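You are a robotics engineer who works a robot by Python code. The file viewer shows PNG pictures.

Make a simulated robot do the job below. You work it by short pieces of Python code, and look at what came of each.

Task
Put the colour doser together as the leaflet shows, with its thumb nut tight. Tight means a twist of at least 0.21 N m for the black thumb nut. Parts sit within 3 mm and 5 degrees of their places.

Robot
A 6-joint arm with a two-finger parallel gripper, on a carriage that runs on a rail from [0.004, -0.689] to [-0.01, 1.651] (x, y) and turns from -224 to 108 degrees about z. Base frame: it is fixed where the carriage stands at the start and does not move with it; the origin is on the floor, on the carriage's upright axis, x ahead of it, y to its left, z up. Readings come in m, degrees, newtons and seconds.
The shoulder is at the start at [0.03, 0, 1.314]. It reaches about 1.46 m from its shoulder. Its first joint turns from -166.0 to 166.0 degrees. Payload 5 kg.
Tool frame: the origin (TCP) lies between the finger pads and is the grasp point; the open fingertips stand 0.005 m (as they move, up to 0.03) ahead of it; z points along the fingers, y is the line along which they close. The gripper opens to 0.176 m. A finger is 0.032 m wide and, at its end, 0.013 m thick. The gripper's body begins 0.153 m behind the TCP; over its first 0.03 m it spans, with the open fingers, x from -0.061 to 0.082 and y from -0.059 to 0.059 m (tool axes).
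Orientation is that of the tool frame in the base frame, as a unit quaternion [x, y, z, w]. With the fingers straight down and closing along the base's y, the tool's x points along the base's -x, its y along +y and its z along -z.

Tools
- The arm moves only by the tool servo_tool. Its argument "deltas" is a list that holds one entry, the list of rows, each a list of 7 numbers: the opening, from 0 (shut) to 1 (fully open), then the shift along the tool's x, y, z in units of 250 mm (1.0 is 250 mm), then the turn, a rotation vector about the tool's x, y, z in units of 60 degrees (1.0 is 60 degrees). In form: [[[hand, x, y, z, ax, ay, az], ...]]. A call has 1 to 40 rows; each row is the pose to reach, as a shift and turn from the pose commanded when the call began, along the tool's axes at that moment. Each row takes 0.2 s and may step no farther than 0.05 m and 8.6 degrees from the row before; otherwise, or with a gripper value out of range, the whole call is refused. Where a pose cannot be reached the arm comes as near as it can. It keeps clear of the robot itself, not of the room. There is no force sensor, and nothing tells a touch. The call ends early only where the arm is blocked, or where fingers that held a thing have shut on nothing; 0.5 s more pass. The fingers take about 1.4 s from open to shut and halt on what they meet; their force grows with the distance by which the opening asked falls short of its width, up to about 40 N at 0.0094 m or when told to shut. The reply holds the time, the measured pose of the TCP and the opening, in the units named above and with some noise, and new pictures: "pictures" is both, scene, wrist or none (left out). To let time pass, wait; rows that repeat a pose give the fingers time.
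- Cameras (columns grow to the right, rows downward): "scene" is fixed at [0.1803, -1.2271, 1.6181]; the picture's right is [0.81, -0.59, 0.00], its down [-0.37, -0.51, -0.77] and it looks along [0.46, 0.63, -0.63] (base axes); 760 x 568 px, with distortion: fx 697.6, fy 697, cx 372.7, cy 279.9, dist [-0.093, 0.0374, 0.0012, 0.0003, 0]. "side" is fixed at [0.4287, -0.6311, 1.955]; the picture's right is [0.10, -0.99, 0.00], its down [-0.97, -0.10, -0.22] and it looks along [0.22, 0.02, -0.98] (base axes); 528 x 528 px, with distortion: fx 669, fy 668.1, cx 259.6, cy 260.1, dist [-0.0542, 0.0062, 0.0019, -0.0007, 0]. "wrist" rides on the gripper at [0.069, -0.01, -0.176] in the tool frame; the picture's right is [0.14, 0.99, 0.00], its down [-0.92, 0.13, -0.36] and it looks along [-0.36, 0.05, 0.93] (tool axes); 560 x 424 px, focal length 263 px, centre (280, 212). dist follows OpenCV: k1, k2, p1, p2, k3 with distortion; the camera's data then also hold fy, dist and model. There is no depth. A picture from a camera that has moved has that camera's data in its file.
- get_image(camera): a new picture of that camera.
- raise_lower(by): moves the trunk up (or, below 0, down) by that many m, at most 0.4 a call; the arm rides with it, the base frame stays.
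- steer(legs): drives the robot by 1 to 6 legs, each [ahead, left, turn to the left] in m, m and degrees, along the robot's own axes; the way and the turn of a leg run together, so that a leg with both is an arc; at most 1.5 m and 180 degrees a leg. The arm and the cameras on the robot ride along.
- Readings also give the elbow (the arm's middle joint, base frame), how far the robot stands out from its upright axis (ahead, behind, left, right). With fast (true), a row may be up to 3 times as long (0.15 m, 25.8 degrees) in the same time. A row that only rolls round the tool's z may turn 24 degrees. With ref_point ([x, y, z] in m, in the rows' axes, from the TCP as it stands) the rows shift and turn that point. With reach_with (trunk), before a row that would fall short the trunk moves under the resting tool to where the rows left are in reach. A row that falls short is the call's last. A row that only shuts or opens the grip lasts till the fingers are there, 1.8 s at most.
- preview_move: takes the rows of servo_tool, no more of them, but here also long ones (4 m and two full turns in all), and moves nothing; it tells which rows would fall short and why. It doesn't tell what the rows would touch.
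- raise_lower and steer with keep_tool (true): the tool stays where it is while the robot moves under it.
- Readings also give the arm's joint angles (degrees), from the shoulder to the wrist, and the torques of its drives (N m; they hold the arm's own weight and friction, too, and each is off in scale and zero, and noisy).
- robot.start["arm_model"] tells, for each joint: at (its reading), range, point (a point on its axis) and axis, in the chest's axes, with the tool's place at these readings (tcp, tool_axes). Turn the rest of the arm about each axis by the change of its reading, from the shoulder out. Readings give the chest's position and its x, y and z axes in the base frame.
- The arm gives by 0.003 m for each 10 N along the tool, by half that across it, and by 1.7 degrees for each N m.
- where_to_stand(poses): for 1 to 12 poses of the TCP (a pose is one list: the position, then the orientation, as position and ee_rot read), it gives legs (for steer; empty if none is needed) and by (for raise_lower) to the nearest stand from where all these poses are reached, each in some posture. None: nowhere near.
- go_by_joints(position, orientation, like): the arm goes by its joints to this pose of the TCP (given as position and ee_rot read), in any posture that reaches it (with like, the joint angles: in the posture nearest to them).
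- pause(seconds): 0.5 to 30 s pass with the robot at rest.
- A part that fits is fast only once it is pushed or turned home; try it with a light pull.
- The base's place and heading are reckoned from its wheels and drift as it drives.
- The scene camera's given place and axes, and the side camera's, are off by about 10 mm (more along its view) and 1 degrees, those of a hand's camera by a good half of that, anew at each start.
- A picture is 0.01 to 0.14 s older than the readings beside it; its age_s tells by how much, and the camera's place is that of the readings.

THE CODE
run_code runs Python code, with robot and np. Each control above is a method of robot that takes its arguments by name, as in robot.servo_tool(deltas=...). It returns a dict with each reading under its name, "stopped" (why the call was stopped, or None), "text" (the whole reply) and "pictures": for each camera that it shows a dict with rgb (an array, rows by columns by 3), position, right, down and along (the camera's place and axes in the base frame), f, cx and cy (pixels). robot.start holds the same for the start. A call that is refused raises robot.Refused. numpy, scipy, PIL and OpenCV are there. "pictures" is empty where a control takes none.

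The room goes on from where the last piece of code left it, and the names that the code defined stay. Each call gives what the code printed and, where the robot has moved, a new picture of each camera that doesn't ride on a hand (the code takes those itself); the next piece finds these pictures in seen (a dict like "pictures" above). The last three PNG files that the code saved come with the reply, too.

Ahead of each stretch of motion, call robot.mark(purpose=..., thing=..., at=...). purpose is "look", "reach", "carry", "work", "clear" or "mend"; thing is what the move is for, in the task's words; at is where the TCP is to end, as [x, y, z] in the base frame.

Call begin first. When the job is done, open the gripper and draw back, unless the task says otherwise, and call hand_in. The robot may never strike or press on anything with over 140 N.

Request:
begin()

```text
The code runs in /workdir/runs/start0.
time: 0.0
position: [0.1971, -0.6584, 1.2263]
ee_rot: [0.001, 1.0, 0.0, 0.0]
grip_width: 0.176
joint angles: [75.7, 26.4, 0.0, 111.0, 0.0, 42.6, -75.7]
joint torques: [0.07, -54.92, -0.33, -16.06, 0.26, 0.09, -0.47]
elbow: [0.1102, -0.3217, 1.8751]
trunk travel left (down, up): [-0.281, 0.069]
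robot x, y, heading: [-0.0001, 0.001, -0.1]
stands out: [0.259, 0.247, 1.882, 0.92]
chest position: [0.0003, -0.0004, 1.3148]
chest axes: [[1.0, 0.0, 0.0], [0.0, 1.0, 0.0], [0.0, 0.0, 1.0]]
at 0 s; pictures: scene, side
```

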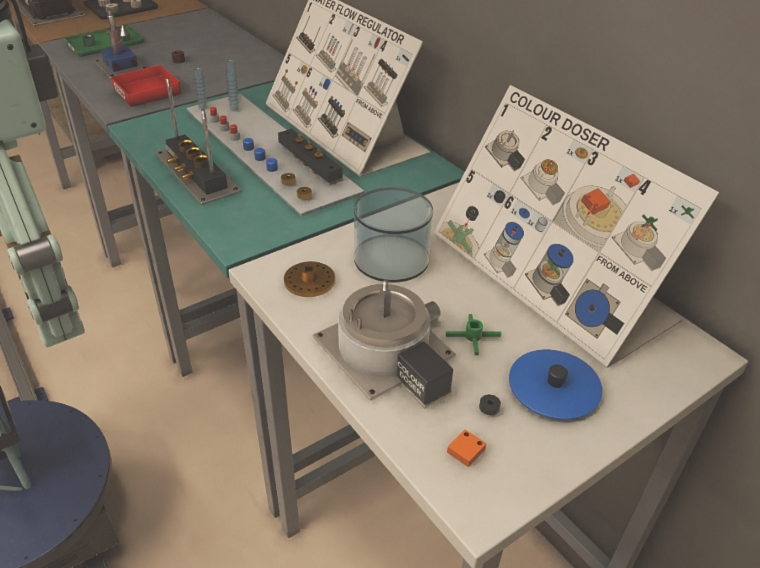

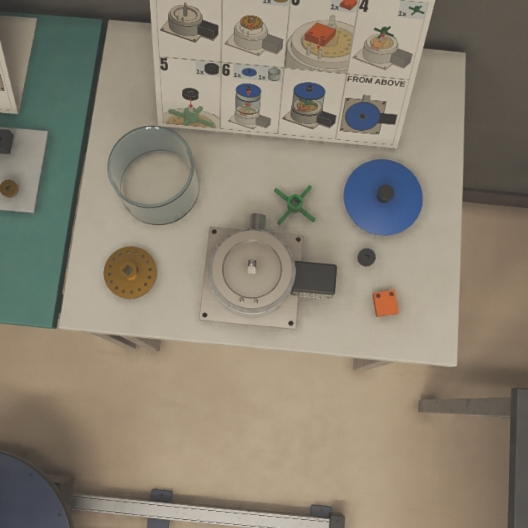

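```python
import cv2, json
from PIL import Image
print({k:(v if k not in('pictures','text') else None) for k,v in robot.start.items()})
for k,p in robot.start['pictures'].items():
    print(k,{a:b for a,b in p.items() if a!='rgb'})
def save(img,name): Image.fromarray(np.clip(img,0,255).astype(np.uint8)).save(name)
def crop(img,x0,y0,x1,y1,s=4):
    return cv2.resize(np.ascontiguousarray(img[y0:y1,x0:x1]),None,fx=s,fy=s,interpolation=cv2.INTER_CUBIC)
def avg(cam,n=8):
    ims=[]
    for i in range(n):
        r=robot.get_image(camera=cam); p=r['pictures'][cam]; ims.append(p['rgb'].astype(np.float32))
    p=dict(p); p['rgb']=np.mean(ims,0)
    return p
S0=avg('scene',12); D0=avg('side',12); W0=avg('wrist',6)
save(crop(S0['rgb'],430,80,730,370,4),'a.png')
save(crop(D0['rgb'],140,0,440,160,4),'b.png')
save(crop(W0['rgb'],0,0,560,424,2),'c.png')
print({a:b for a,b in W0.items() if a!='rgb'})
```

```text
{'stopped': None, 'text': None, 'time': 0.0, 'position': [0.1971, -0.6584, 1.2263], 'ee_rot': [0.001, 1.0, 0.0, 0.0], 'grip_width': 0.176, 'joint angles': [75.7, 26.4, 0.0, 111.0, 0.0, 42.6, -75.7], 'joint torques': [0.07, -54.92, -0.33, -16.06, 0.26, 0.09, -0.47], 'elbow': [0.1102, -0.3217, 1.8751], 'trunk travel left (down, up)': [-0.281, 0.069], 'robot x, y, heading': [-0.0001, 0.001, -0.1], 'stands out': [0.259, 0.247, 1.882, 0.92], 'chest position': [0.0003, -0.0004, 1.3148], 'chest axes': [[1.0, 0.0, 0.0], [0.0, 1.0, 0.0], [0.0, 0.0, 1.0]], 'pictures': None, 'arm_model': {'at': [75.68, 26.4, 0.0, 111.0, -0.01, 42.6, -75.67], 'range': [[-164.0, 164.0], [-84.0, 118.0], [0.0, 0.0], [2.0, 147.0], [-164.0, 164.0], [-115.0, 115.0], [-172.0, 172.0]], 'point': [[0.03, 0.0, -0.178], [0.03, 0.0, 0.0], [0.0514, -0.084, 0.1746], [0.1114, -0.3189, 0.5618], [0.1448, -0.4498, 0.4815],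 [0.1984, -0.6595, 0.246], [0.1984, -0.6595, 0.176]], 'axis': [[0.0, 0.0, -1.0], [0.9689, 0.2474, 0.0], [0.0, 0.0, 0.0], [0.9689, 0.2474, 0.0], [0.1674, -0.6558, -0.7361], [0.9689, 0.2474, -0.0001], [-0.0001, 0.0, -1.0]], 'slides': [False, False, False, False, False, False, False], 'tcp': [0.1983, -0.6595, -0.087], 'tool_axes': [[-1.0, 0.0001, 0.0001], [0.0001, 1.0, 0.0], [-0.0001, 0.0, -1.0]]}}
scene {'position': array([ 0.1803, -1.2271,  1.6181]), 'right': array([ 0.8082, -0.5889,  0.    ]), 'down': array([-0.3726, -0.5112, -0.7745]), 'along': array([ 0.4561,  0.6259, -0.6326]), 'f': 697.6, 'cx': 372.7, 'cy': 279.9, 'fy': 697.0, 'dist': array([-0.093 ,  0.0374,  0.0012,  0.0003,  0.    ]), 'model': 'radial', 'age_s': 0.099}
wrist {'position': array([ 0.1287, -0.6702,  1.4023]), 'right': array([-1.385e-01,  9.904e-01,  2.000e-04]), 'down': array([0.9227, 0.129 , 0.3633]), 'along': array([ 0.3599,  0.0504, -0.9316]), 'f': 263.0, 'cx': 280.0, 'cy': 212.0, 'age_s': 0.034}
side {'position': array([ 0.4287, -0.6311,  1.955 ]), 'right': array([ 0.1035, -0.9946,  0.    ]), 'down': array([-0.9707, -0.101 , -0.2181]), 'along': array([ 0.2169,  0.0226, -0.9759]), 'f': 669.0, 'cx': 259.6, 'cy': 260.1, 'fy': 668.1, 'dist': array([-0.0542,  0.0062,  0.0019, -0.0007,  0.    ]), 'model': 'radial', 'age_s': 0.079}
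{'position': array([ 0.1287, -0.6702,  1.4023]), 'right': array([-1.385e-01,  9.904e-01,  2.000e-04]), 'down': array([0.9227, 0.129 , 0.3633]), 'along': array([ 0.3599,  0.0504, -0.9316]), 'f': 263.0, 'cx': 280.0, 'cy': 212.0, 'age_s': 0.034}
at 0 s; pictures: a.png, b.png, c.png
```

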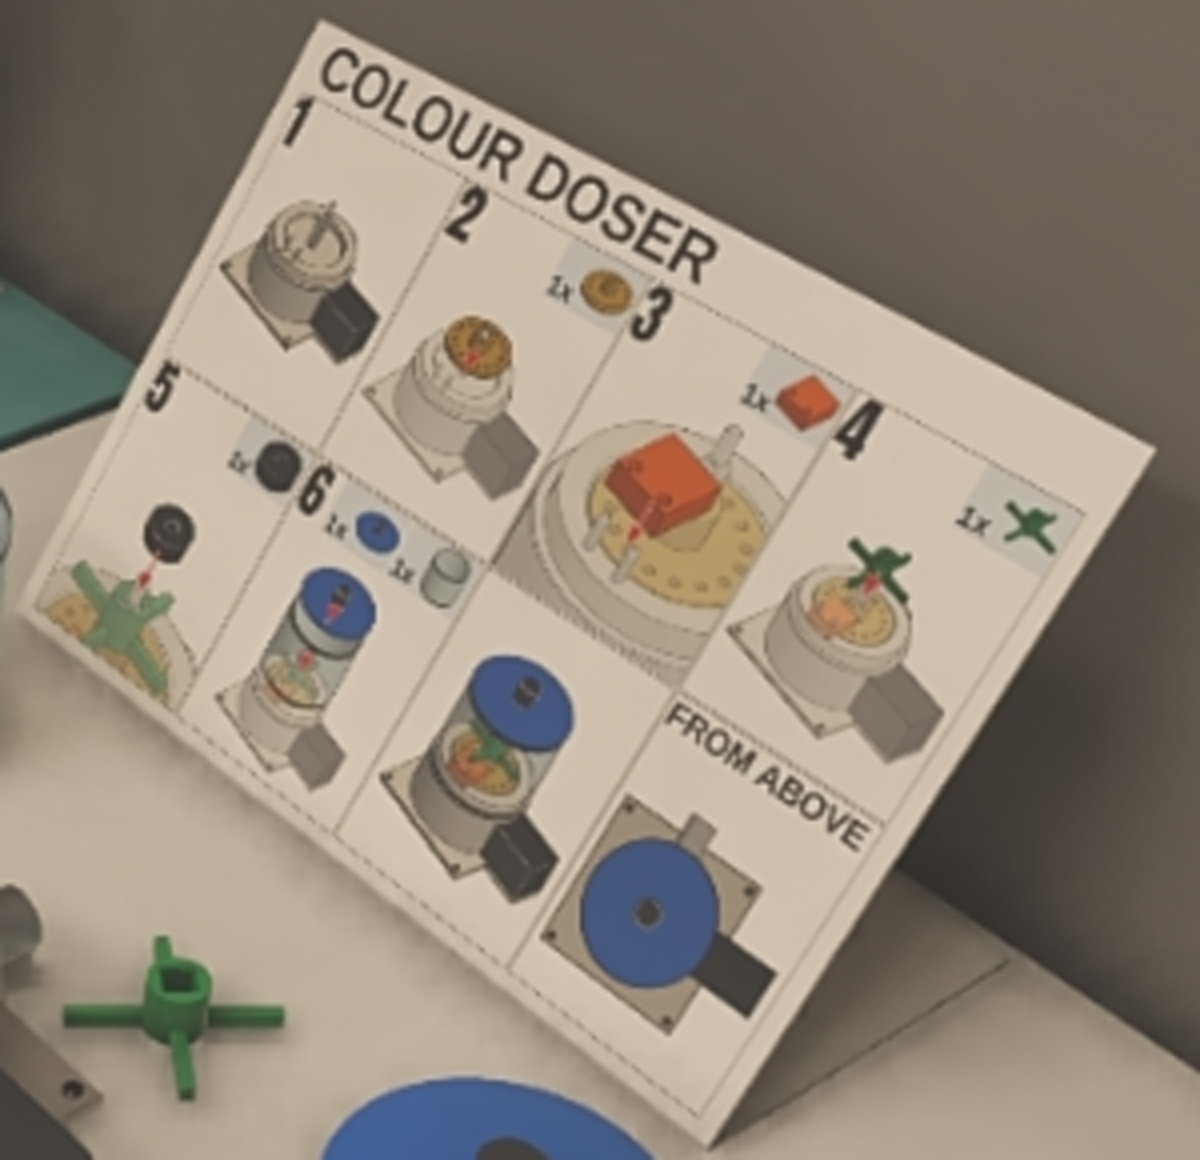

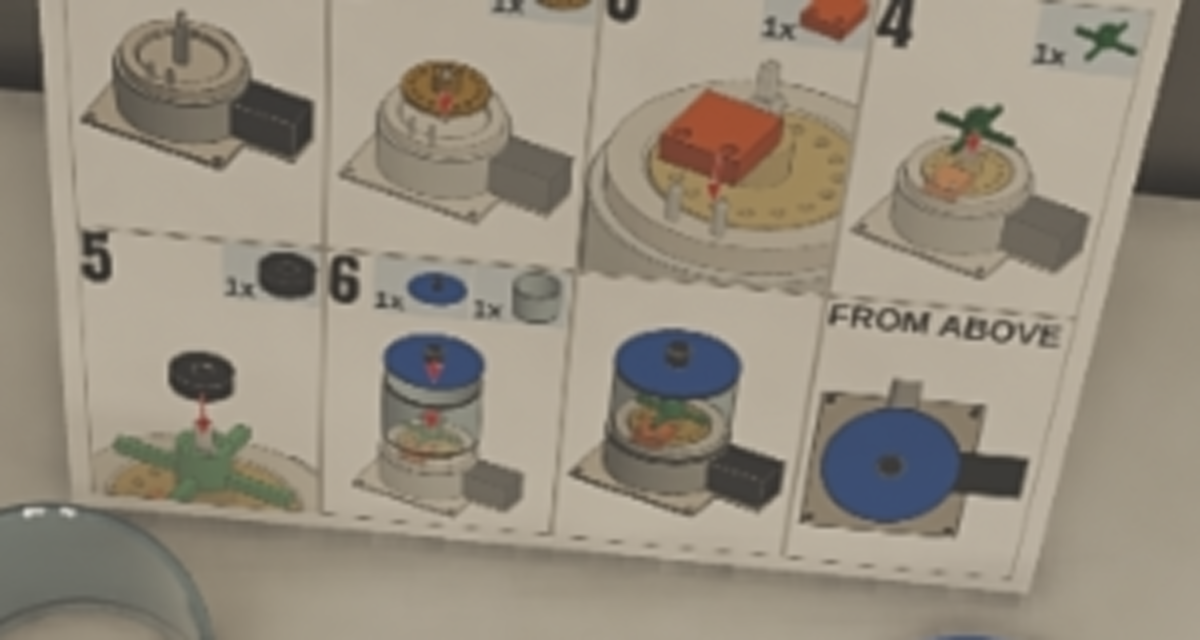

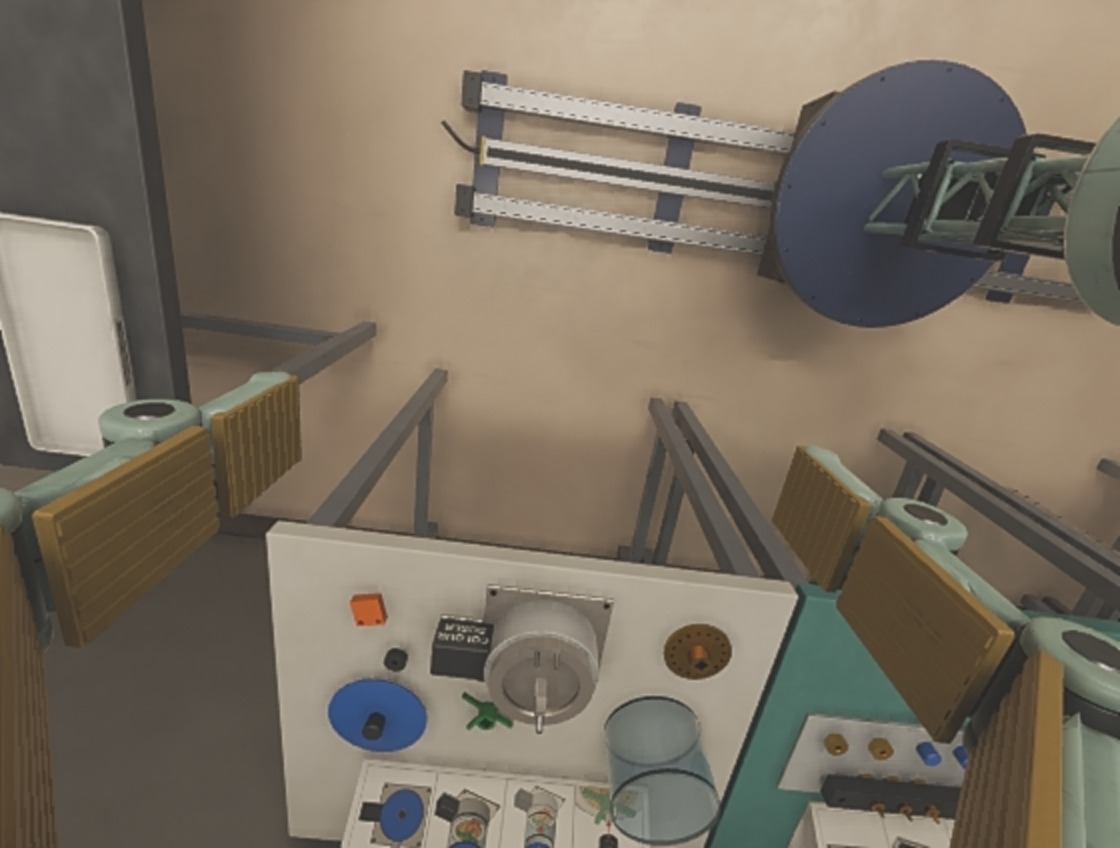

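```python
S0=avg('scene',30); D0=avg('side',30); W0=avg('wrist',20)
save(crop(S0['rgb'],270,175,510,415,5),'a.png')
save(crop(D0['rgb'],90,115,440,340,4),'b.png')
save(crop(S0['rgb'],430,300,620,480,6),'c.png')
```

```text
at 0 s; pictures: a.png, b.png, c.png
```

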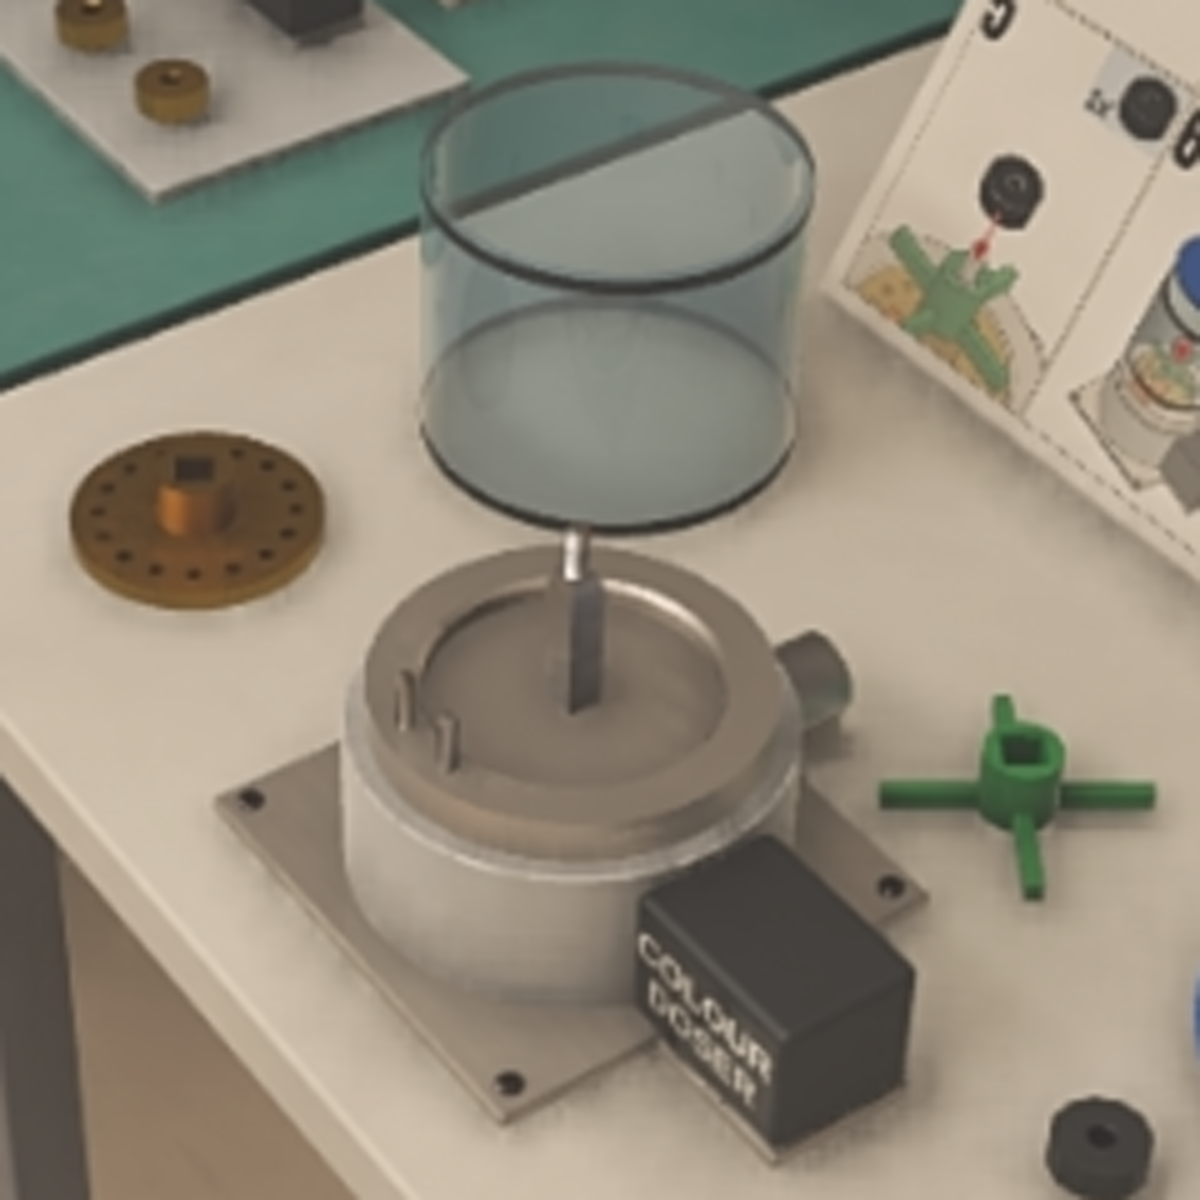

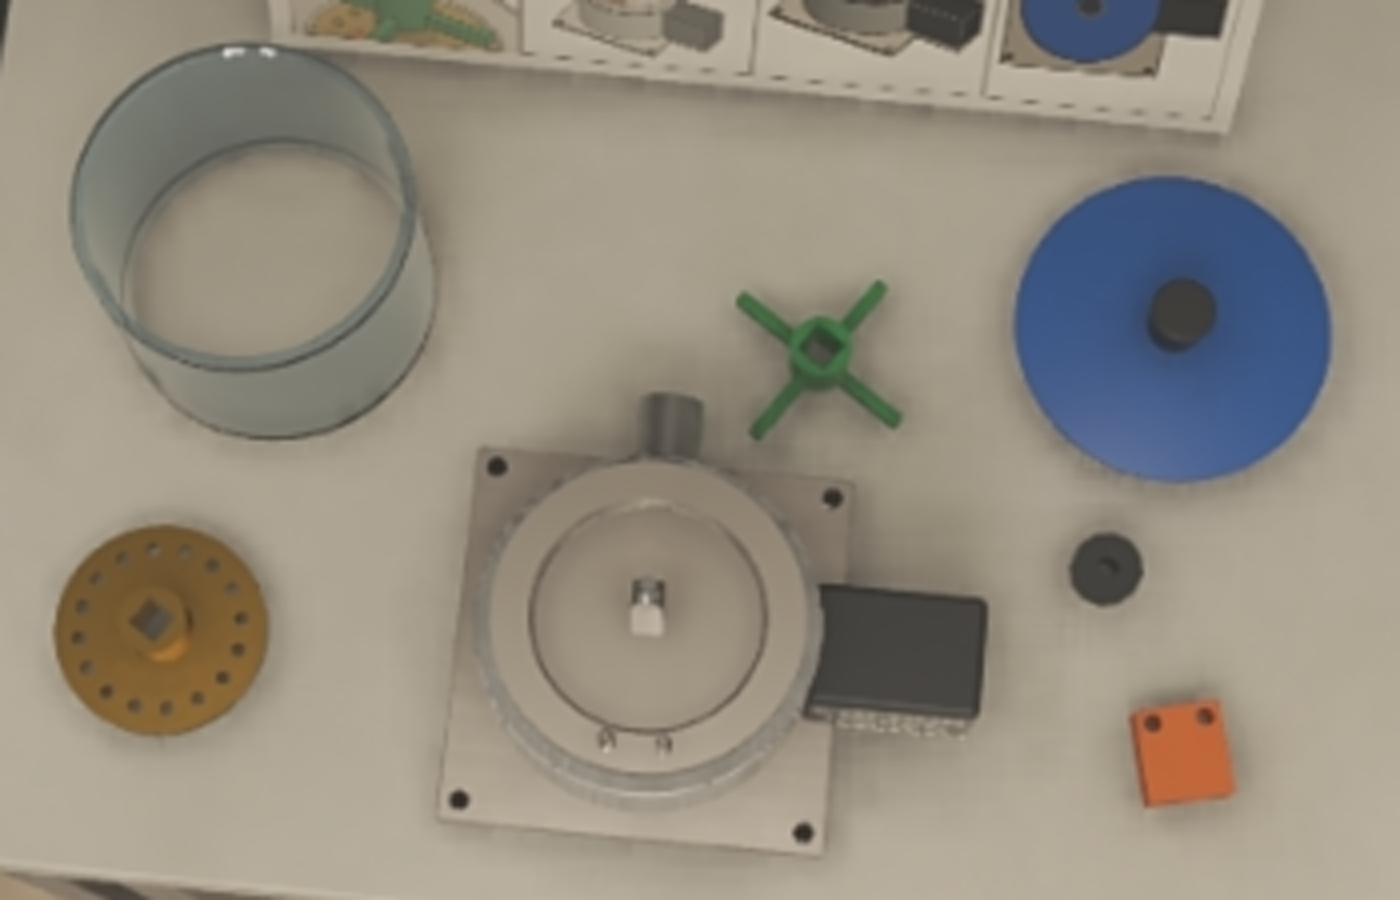

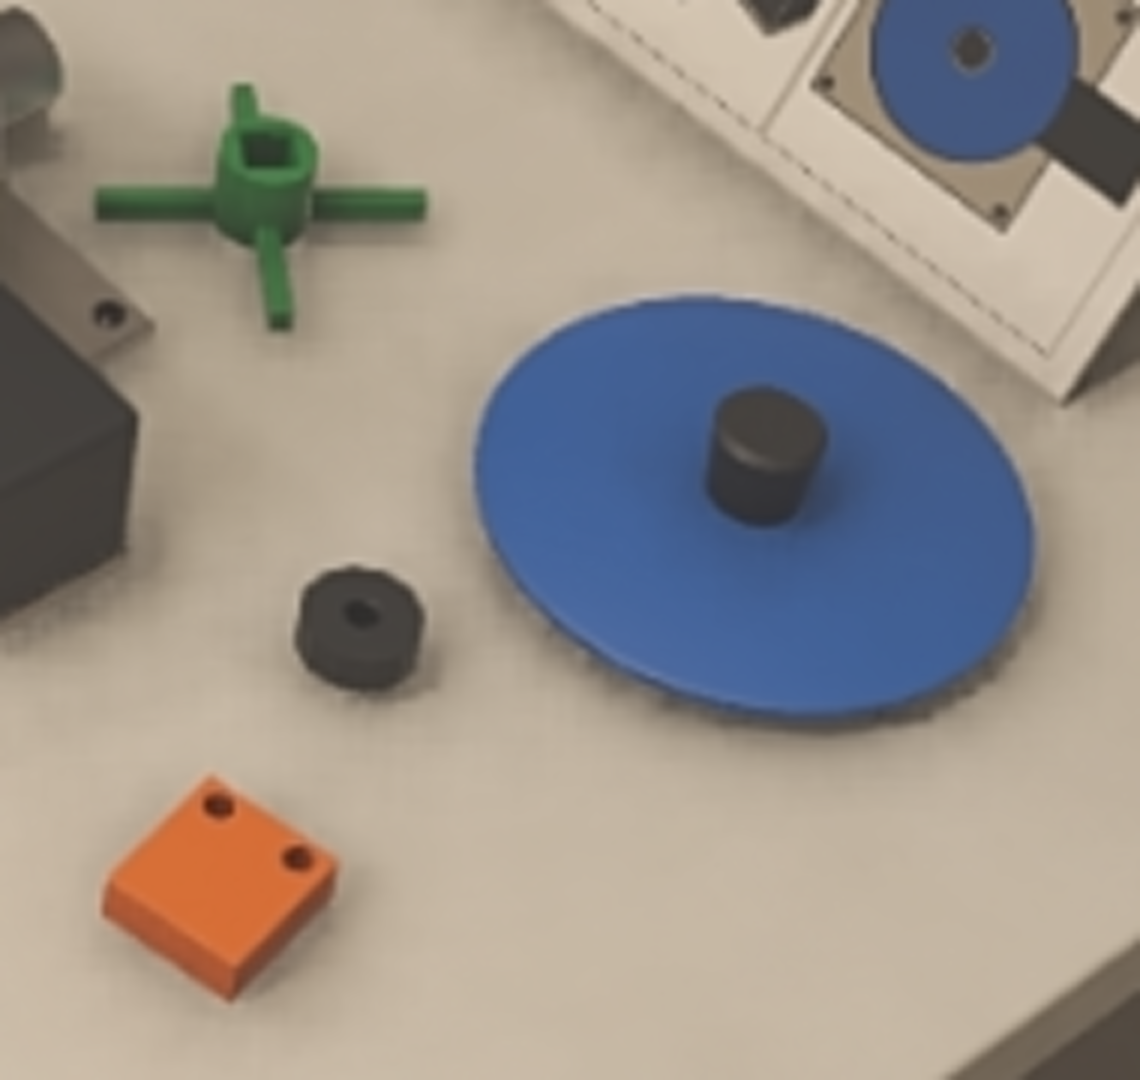

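```python
from scipy.spatial.transform import Rotation as Rot
from scipy.optimize import least_squares
def camR(p):
    R=np.array([p['right'],p['down'],p['along']],float).T
    u,_,vt=np.linalg.svd(R); return u@vt
def mk(p): 
    return dict(R=camR(p),t=np.array(p['position'],float),K=np.array([[p['f'],0,p['cx']],[0,p.get('fy',p['f']),p['cy']],[0,0,1.]]),d=np.array(p.get('dist',np.zeros(5)),float))
def proj(c,X):
    X=np.atleast_2d(np.array(X,float)); P=(X-c['t'])@c['R']
    x=P[:,0]/P[:,2];y=P[:,1]/P[:,2];r2=x*x+y*y;k1,k2,p1,p2,k3=c['d']
    s=1+k1*r2+k2*r2*r2
    xd=x*s+2*p1*x*y+p2*(r2+2*x*x); yd=y*s+p1*(r2+2*y*y)+2*p2*x*y
    return np.c_[c['K'][0,0]*xd+c['K'][0,2],c['K'][1,1]*yd+c['K'][1,2]]
def ray(c,uv):
    n=cv2.undistortPoints(np.array(uv,float).reshape(1,1,2),c['K'],c['d']).ravel()
    v=c['R']@np.r_[n,1]; return v/np.linalg.norm(v)
def onz(c,uv,z):
    v=ray(c,uv); return c['t']+v*(z-c['t'][2])/v[2]
def tri(obs):
    A=np.zeros((3,3));b=np.zeros(3)
    for c,uv in obs:
        v=ray(c,uv);M=np.eye(3)-np.outer(v,v);A+=M;b+=M@c['t']
    X=np.linalg.solve(A,b)
    return X,[np.round(proj(c,X)[0]-uv,1) for c,uv in obs]
def un(x0,y0,s): return lambda u,v: np.array([x0+(u+.5)/s-.5,y0+(v+.5)/s-.5])
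cS=mk(S0);cD=mk(D0);cW=mk(W0)
a=un(270,175,5);b=un(90,115,4);c=un(430,300,6);w=un(0,0,2)
np.set_printoptions(precision=4,suppress=True,linewidth=160)
F={'A':(a(251,797),b(459,799)),'B':(a(510,1083),b(803,832)),'C':(a(890,886),b(833,497)),
'o1':(c(218,805),b(1152,722)),'o2':(c(297,858),b(1206,716)),'nut':(c(361,611),b(1108,566)),'knob':(c(769,427),b(1184,310)),
'stir':(c(268,149),b(821,347)),'disc':(a(195,468),b(151,620)),'shaft':(a(577,530),b(648,588)),'pin1':(a(404,675),b(606,737)),'pin2':(a(446,718),b(664,742)),
'glasstop':(a(617,177),b(243,206)),'glassbot':(a(609,414),b(279,288))}
for k,(s,d) in F.items(): print(k,*tri([(cS,s),(cD,d)]))
save(crop(W0['rgb'],150,275,380,424,6),'a.png')
save(crop(D0['rgb'],225,245,280,315,16),'b.png')
save(crop(S0['rgb'],545,150,650,260,10),'c.png')
```

```text
A [ 0.5786 -0.5269  0.852 ] [array([-4.2,  0.7]), array([ 2.2, -3.4])]
B [ 0.5786 -0.6697  0.8469] [array([-3.3,  0.7]), array([ 1.6, -2.5])]
C [ 0.7251 -0.6696  0.8412] [array([-3.3,  0.8]), array([ 1.8, -2.5])]
o1 [ 0.6385 -0.8108  0.8477] [array([-2.5,  0.6]), array([ 1.2, -1.7])]
o2 [ 0.643  -0.8331  0.848 ] [array([-2.3,  0.5]), array([ 1.1, -1.5])]
nut [ 0.704  -0.7879  0.8488] [array([-2.8,  0.7]), array([ 1.5, -1.9])]
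knob [ 0.8177 -0.8117  0.8613] [array([-3. ,  0.8]), array([ 1.7, -2.1])]
stir [ 0.788  -0.6586  0.8564] [array([-3.9,  1. ]), array([ 2.3, -3. ])]
disc [ 0.6393 -0.3937  0.8714] [array([-5.3,  0.9]), array([ 3.1, -4.7])]
shaft [ 0.6498 -0.6004  0.9752] [array([-5.2,  1.1]), array([ 2.9, -4.2])]
pin1 [ 0.5969 -0.5887  0.9385] [array([-4.5,  0.9]), array([ 2.4, -3.7])]
pin2 [ 0.597  -0.6109  0.9379] [array([-4.2,  0.8]), array([ 2.2, -3.4])]
glasstop [ 0.7985 -0.422   0.9437] [array([-5.6,  1.3]), array([ 3.6, -5.1])]
glassbot [ 0.7989 -0.4208  0.8391] [array([-5. ,  1.1]), array([ 3.1, -4.4])]
at 0 s; pictures: a.png, b.png, c.png
```

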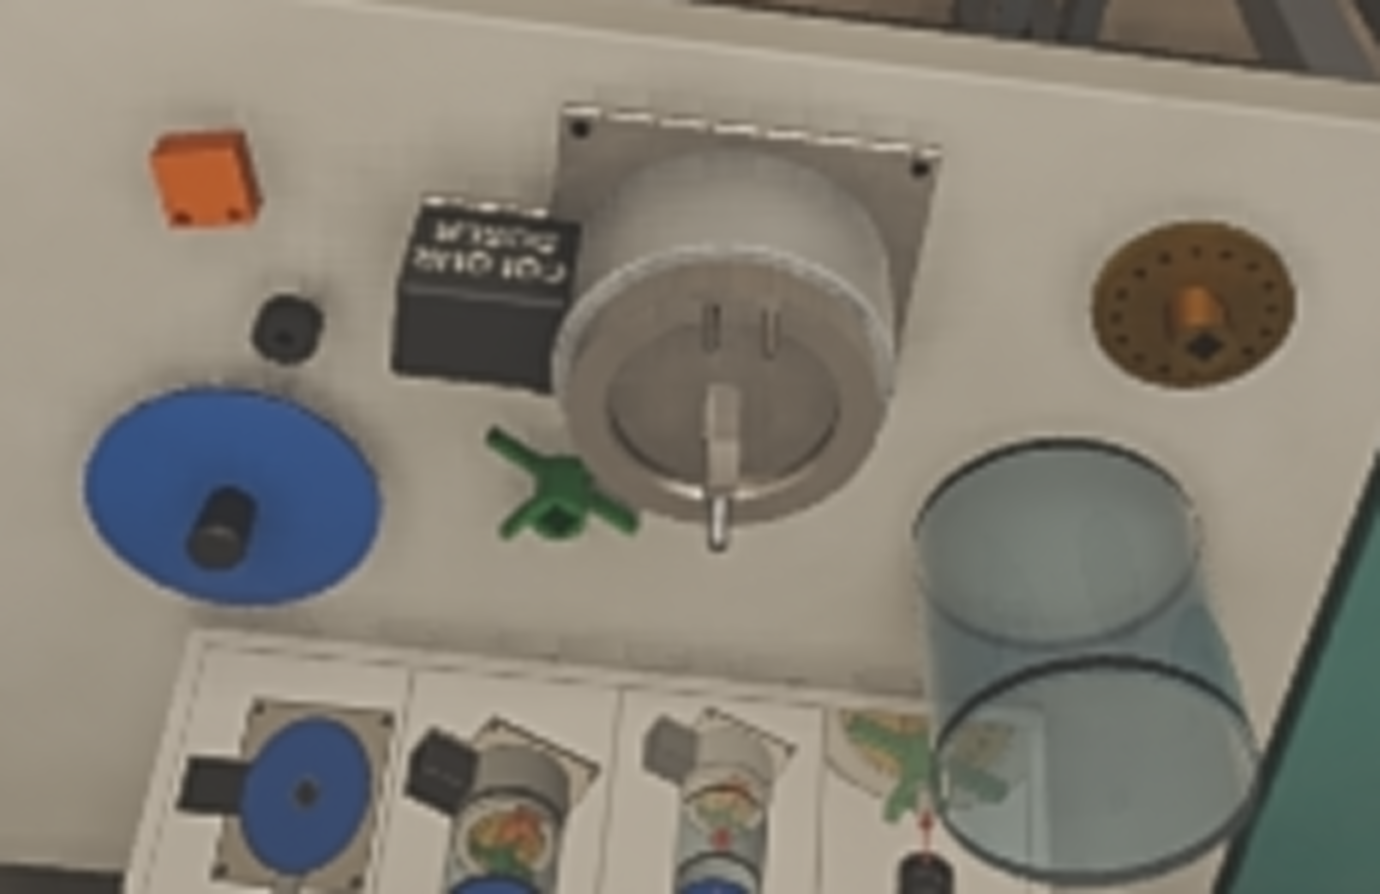

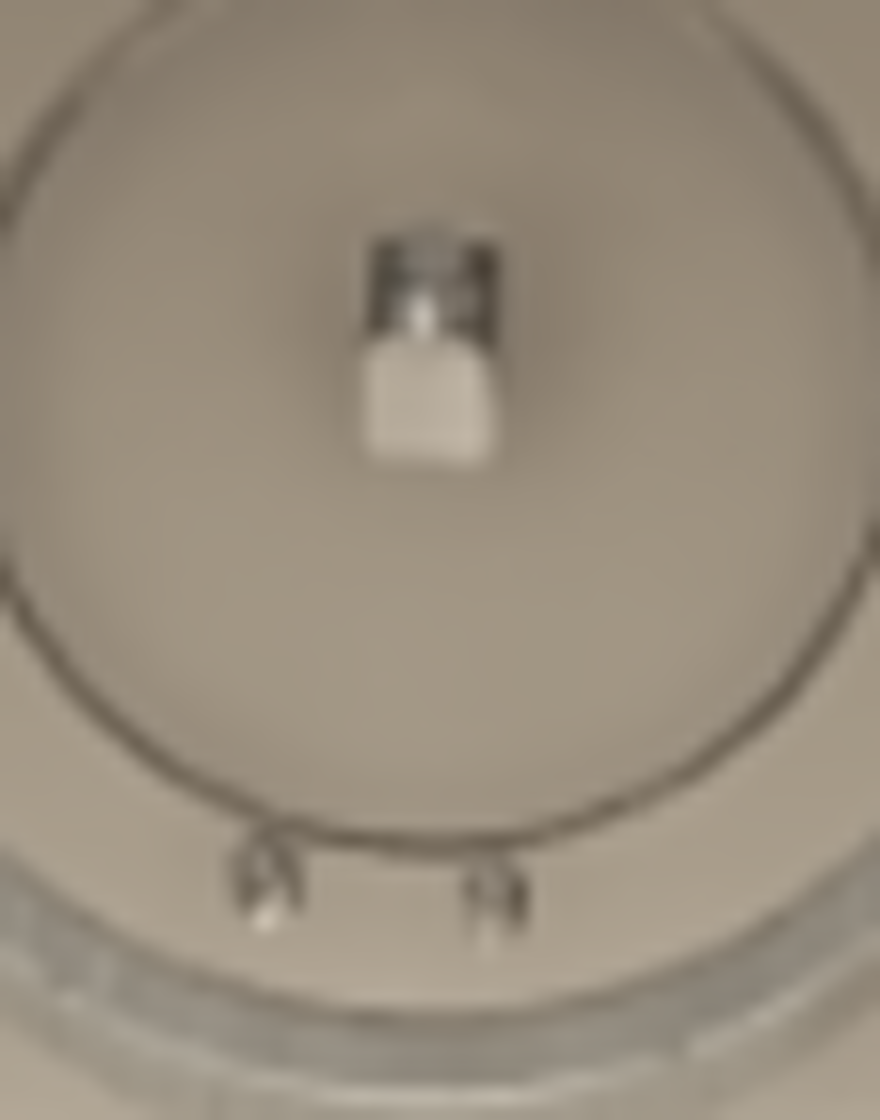

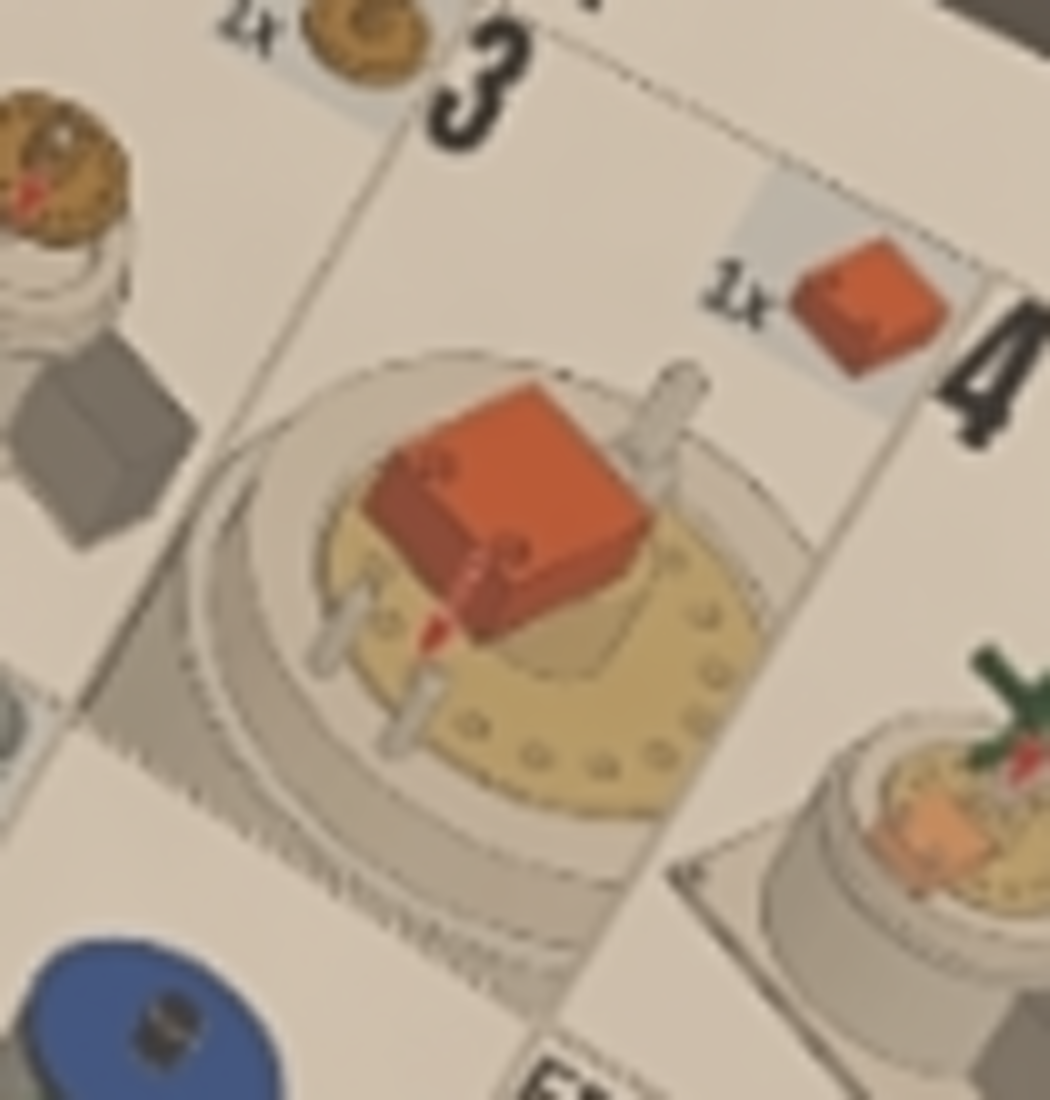

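```python
for i in range(3):
    r=robot.get_image(camera='wrist'); print(r['text'], r['pictures']['wrist']['position'], r['pictures']['wrist']['right'])
print(r.keys())
save(crop(W0['rgb'],0,160,200,424,5),'a.png')
save(crop(W0['rgb'],360,160,560,424,5),'b.png')
save(crop(S0['rgb'],0,0,200,360,4),'c.png')
i1=robot.get_image(camera='wrist')['pictures']['wrist']['rgb'].astype(float)
print(np.std(i1-W0['rgb']))
i1=robot.get_image(camera='scene')['pictures']['scene']['rgb'].astype(float)
print(np.std(i1-S0['rgb']))
```

```text
taken [ 0.1287 -0.6702  1.4023] [-0.1385  0.9904  0.0002]
taken [ 0.1287 -0.6702  1.4023] [-0.1385  0.9904  0.0002]
taken [ 0.1287 -0.6702  1.4023] [-0.1385  0.9904  0.0002]
dict_keys(['stopped', 'text', 'taken', 'pictures'])
1.1350744779087782
0.8309983105049459
at 0 s; pictures: a.png, b.png, c.png
```

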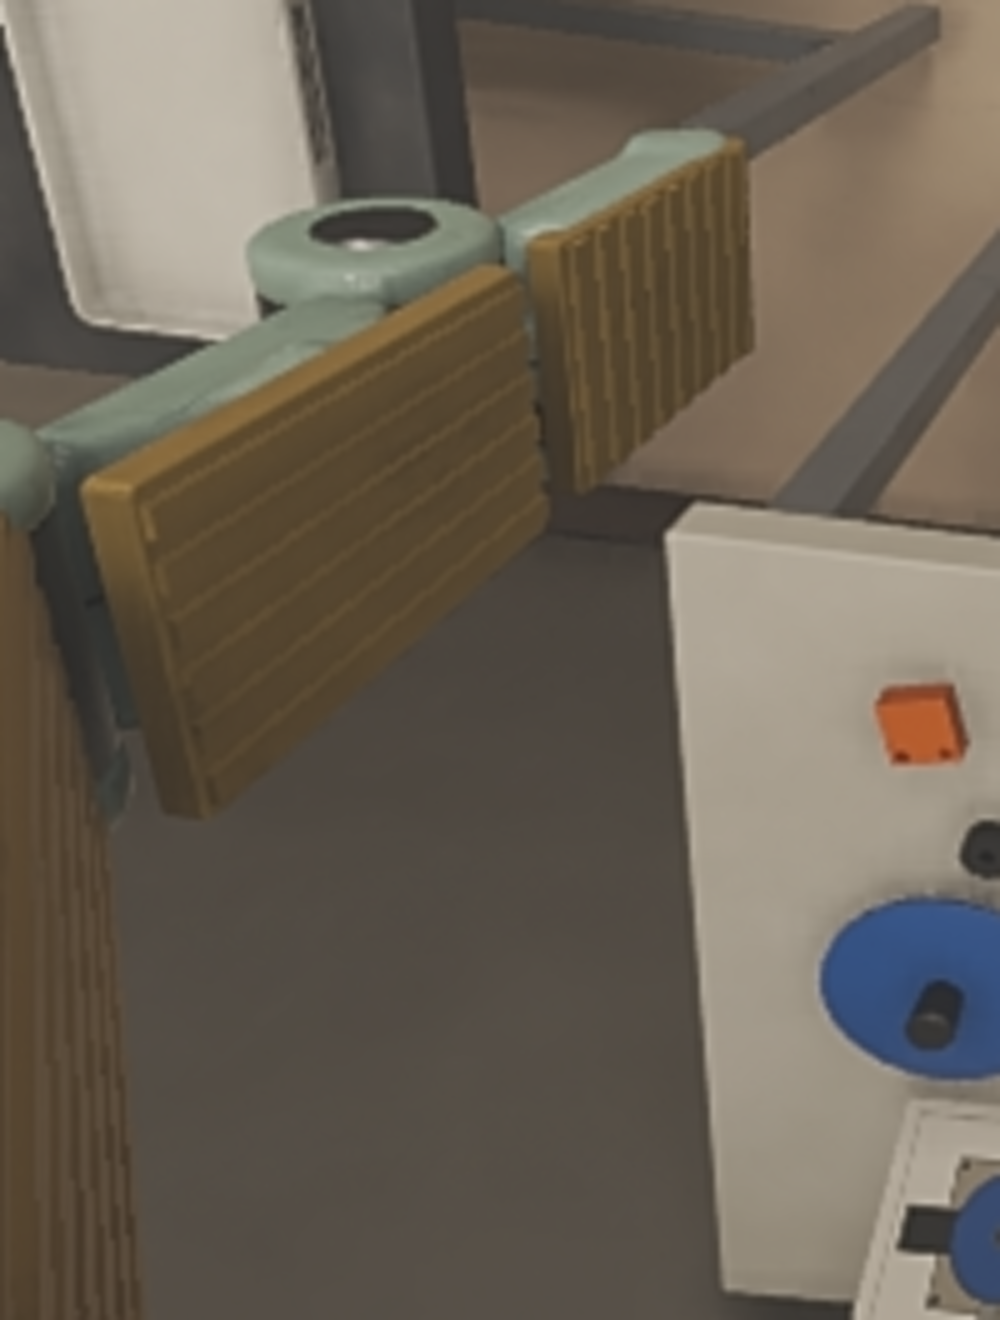

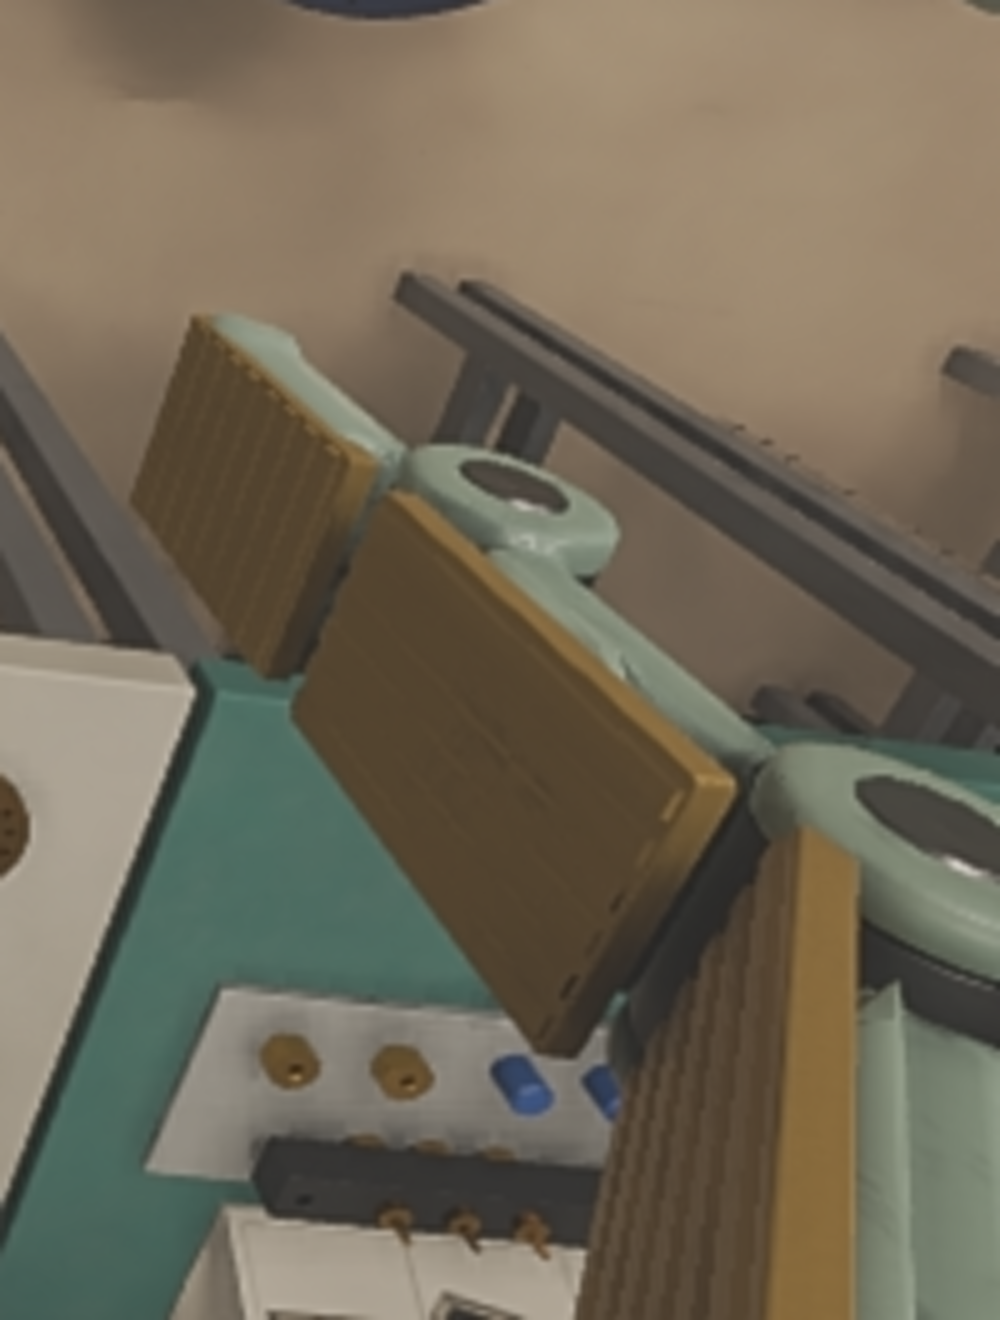

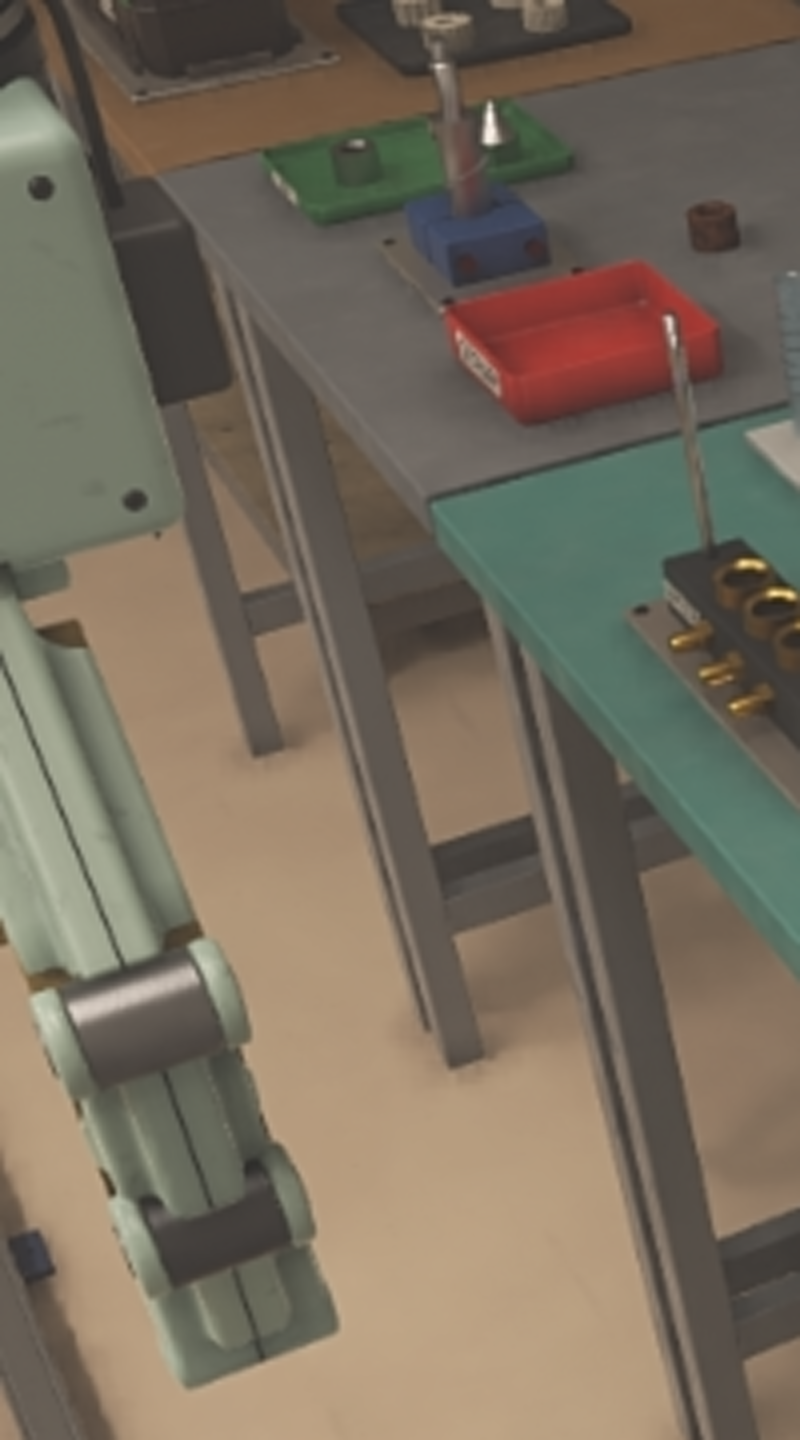

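```python
def Rdown(yaw): return Rot.from_euler('z',yaw,degrees=True).as_matrix()@np.diag([-1.,1,-1])
R0=Rot.from_quat(robot.start['ee_rot']).as_matrix(); p0=np.array(robot.start['position'])
print('mount from reading',R0.T@(cW['t']-p0)); print(R0.T@cW['R'])
print('mount from ideal',Rdown(0).T@cW['R'])
w1=un(150,275,6); wl=un(0,160,5); wr=un(360,160,5)
cm=dict(cW); cm['R']=Rdown(0).T@cW['R']; cm['t']=np.array([0.069,-0.01,-0.176])
tips=np.array([[.016,-.088,.005],[-.016,-.088,.005],[.016,.088,.005],[-.016,.088,.005]])
tobs=np.array([wl(745,143),wl(753,350),wr(195,317),wr(132,500)])
print(proj(cm,tips),tobs)
for uv in tobs: print(onz(cm,uv,0.005))
save(np.vstack([np.hstack([crop(S0['rgb'],x-20,y-20,x+20,y+20,8) for x,y in [(229,276),(476,548),(740,362),(609,367)]]),
 np.hstack([crop(D0['rgb'],x-20,y-20,x+20,y+20,8) for x,y in [(58,328),(456,364),(466,54),(397,147)]]),
 np.hstack([crop(W0['rgb'],x-20,y-20,x+20,y+20,8) for x,y in [(398,297),(134,267),(145,404),(182,380)]])]),'a.png')
```

```text
mount from reading [ 0.0684 -0.0119 -0.176 ]
[[ 0.1405 -0.9224 -0.3597]
 [ 0.9901  0.1308  0.0512]
 [-0.0001 -0.3634  0.9316]]
mount from ideal [[ 0.1385 -0.9227 -0.3598]
 [ 0.9904  0.129   0.0505]
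 [-0.0001 -0.3634  0.9316]]
[[158.9031 173.4634]
 [160.0751 215.5006]
 [402.4464 206.2298]
 [389.8312 244.5905]] [[148.6 188.2]
 [150.2 229.6]
 [398.6 223. ]
 [386.  259.6]]
[ 0.0042 -0.0956  0.005 ]
[-0.0287 -0.0957  0.005 ]
[0.0026 0.0892 0.005 ]
[-0.0295  0.0889  0.005 ]
at 0 s; pictures: a.png
```

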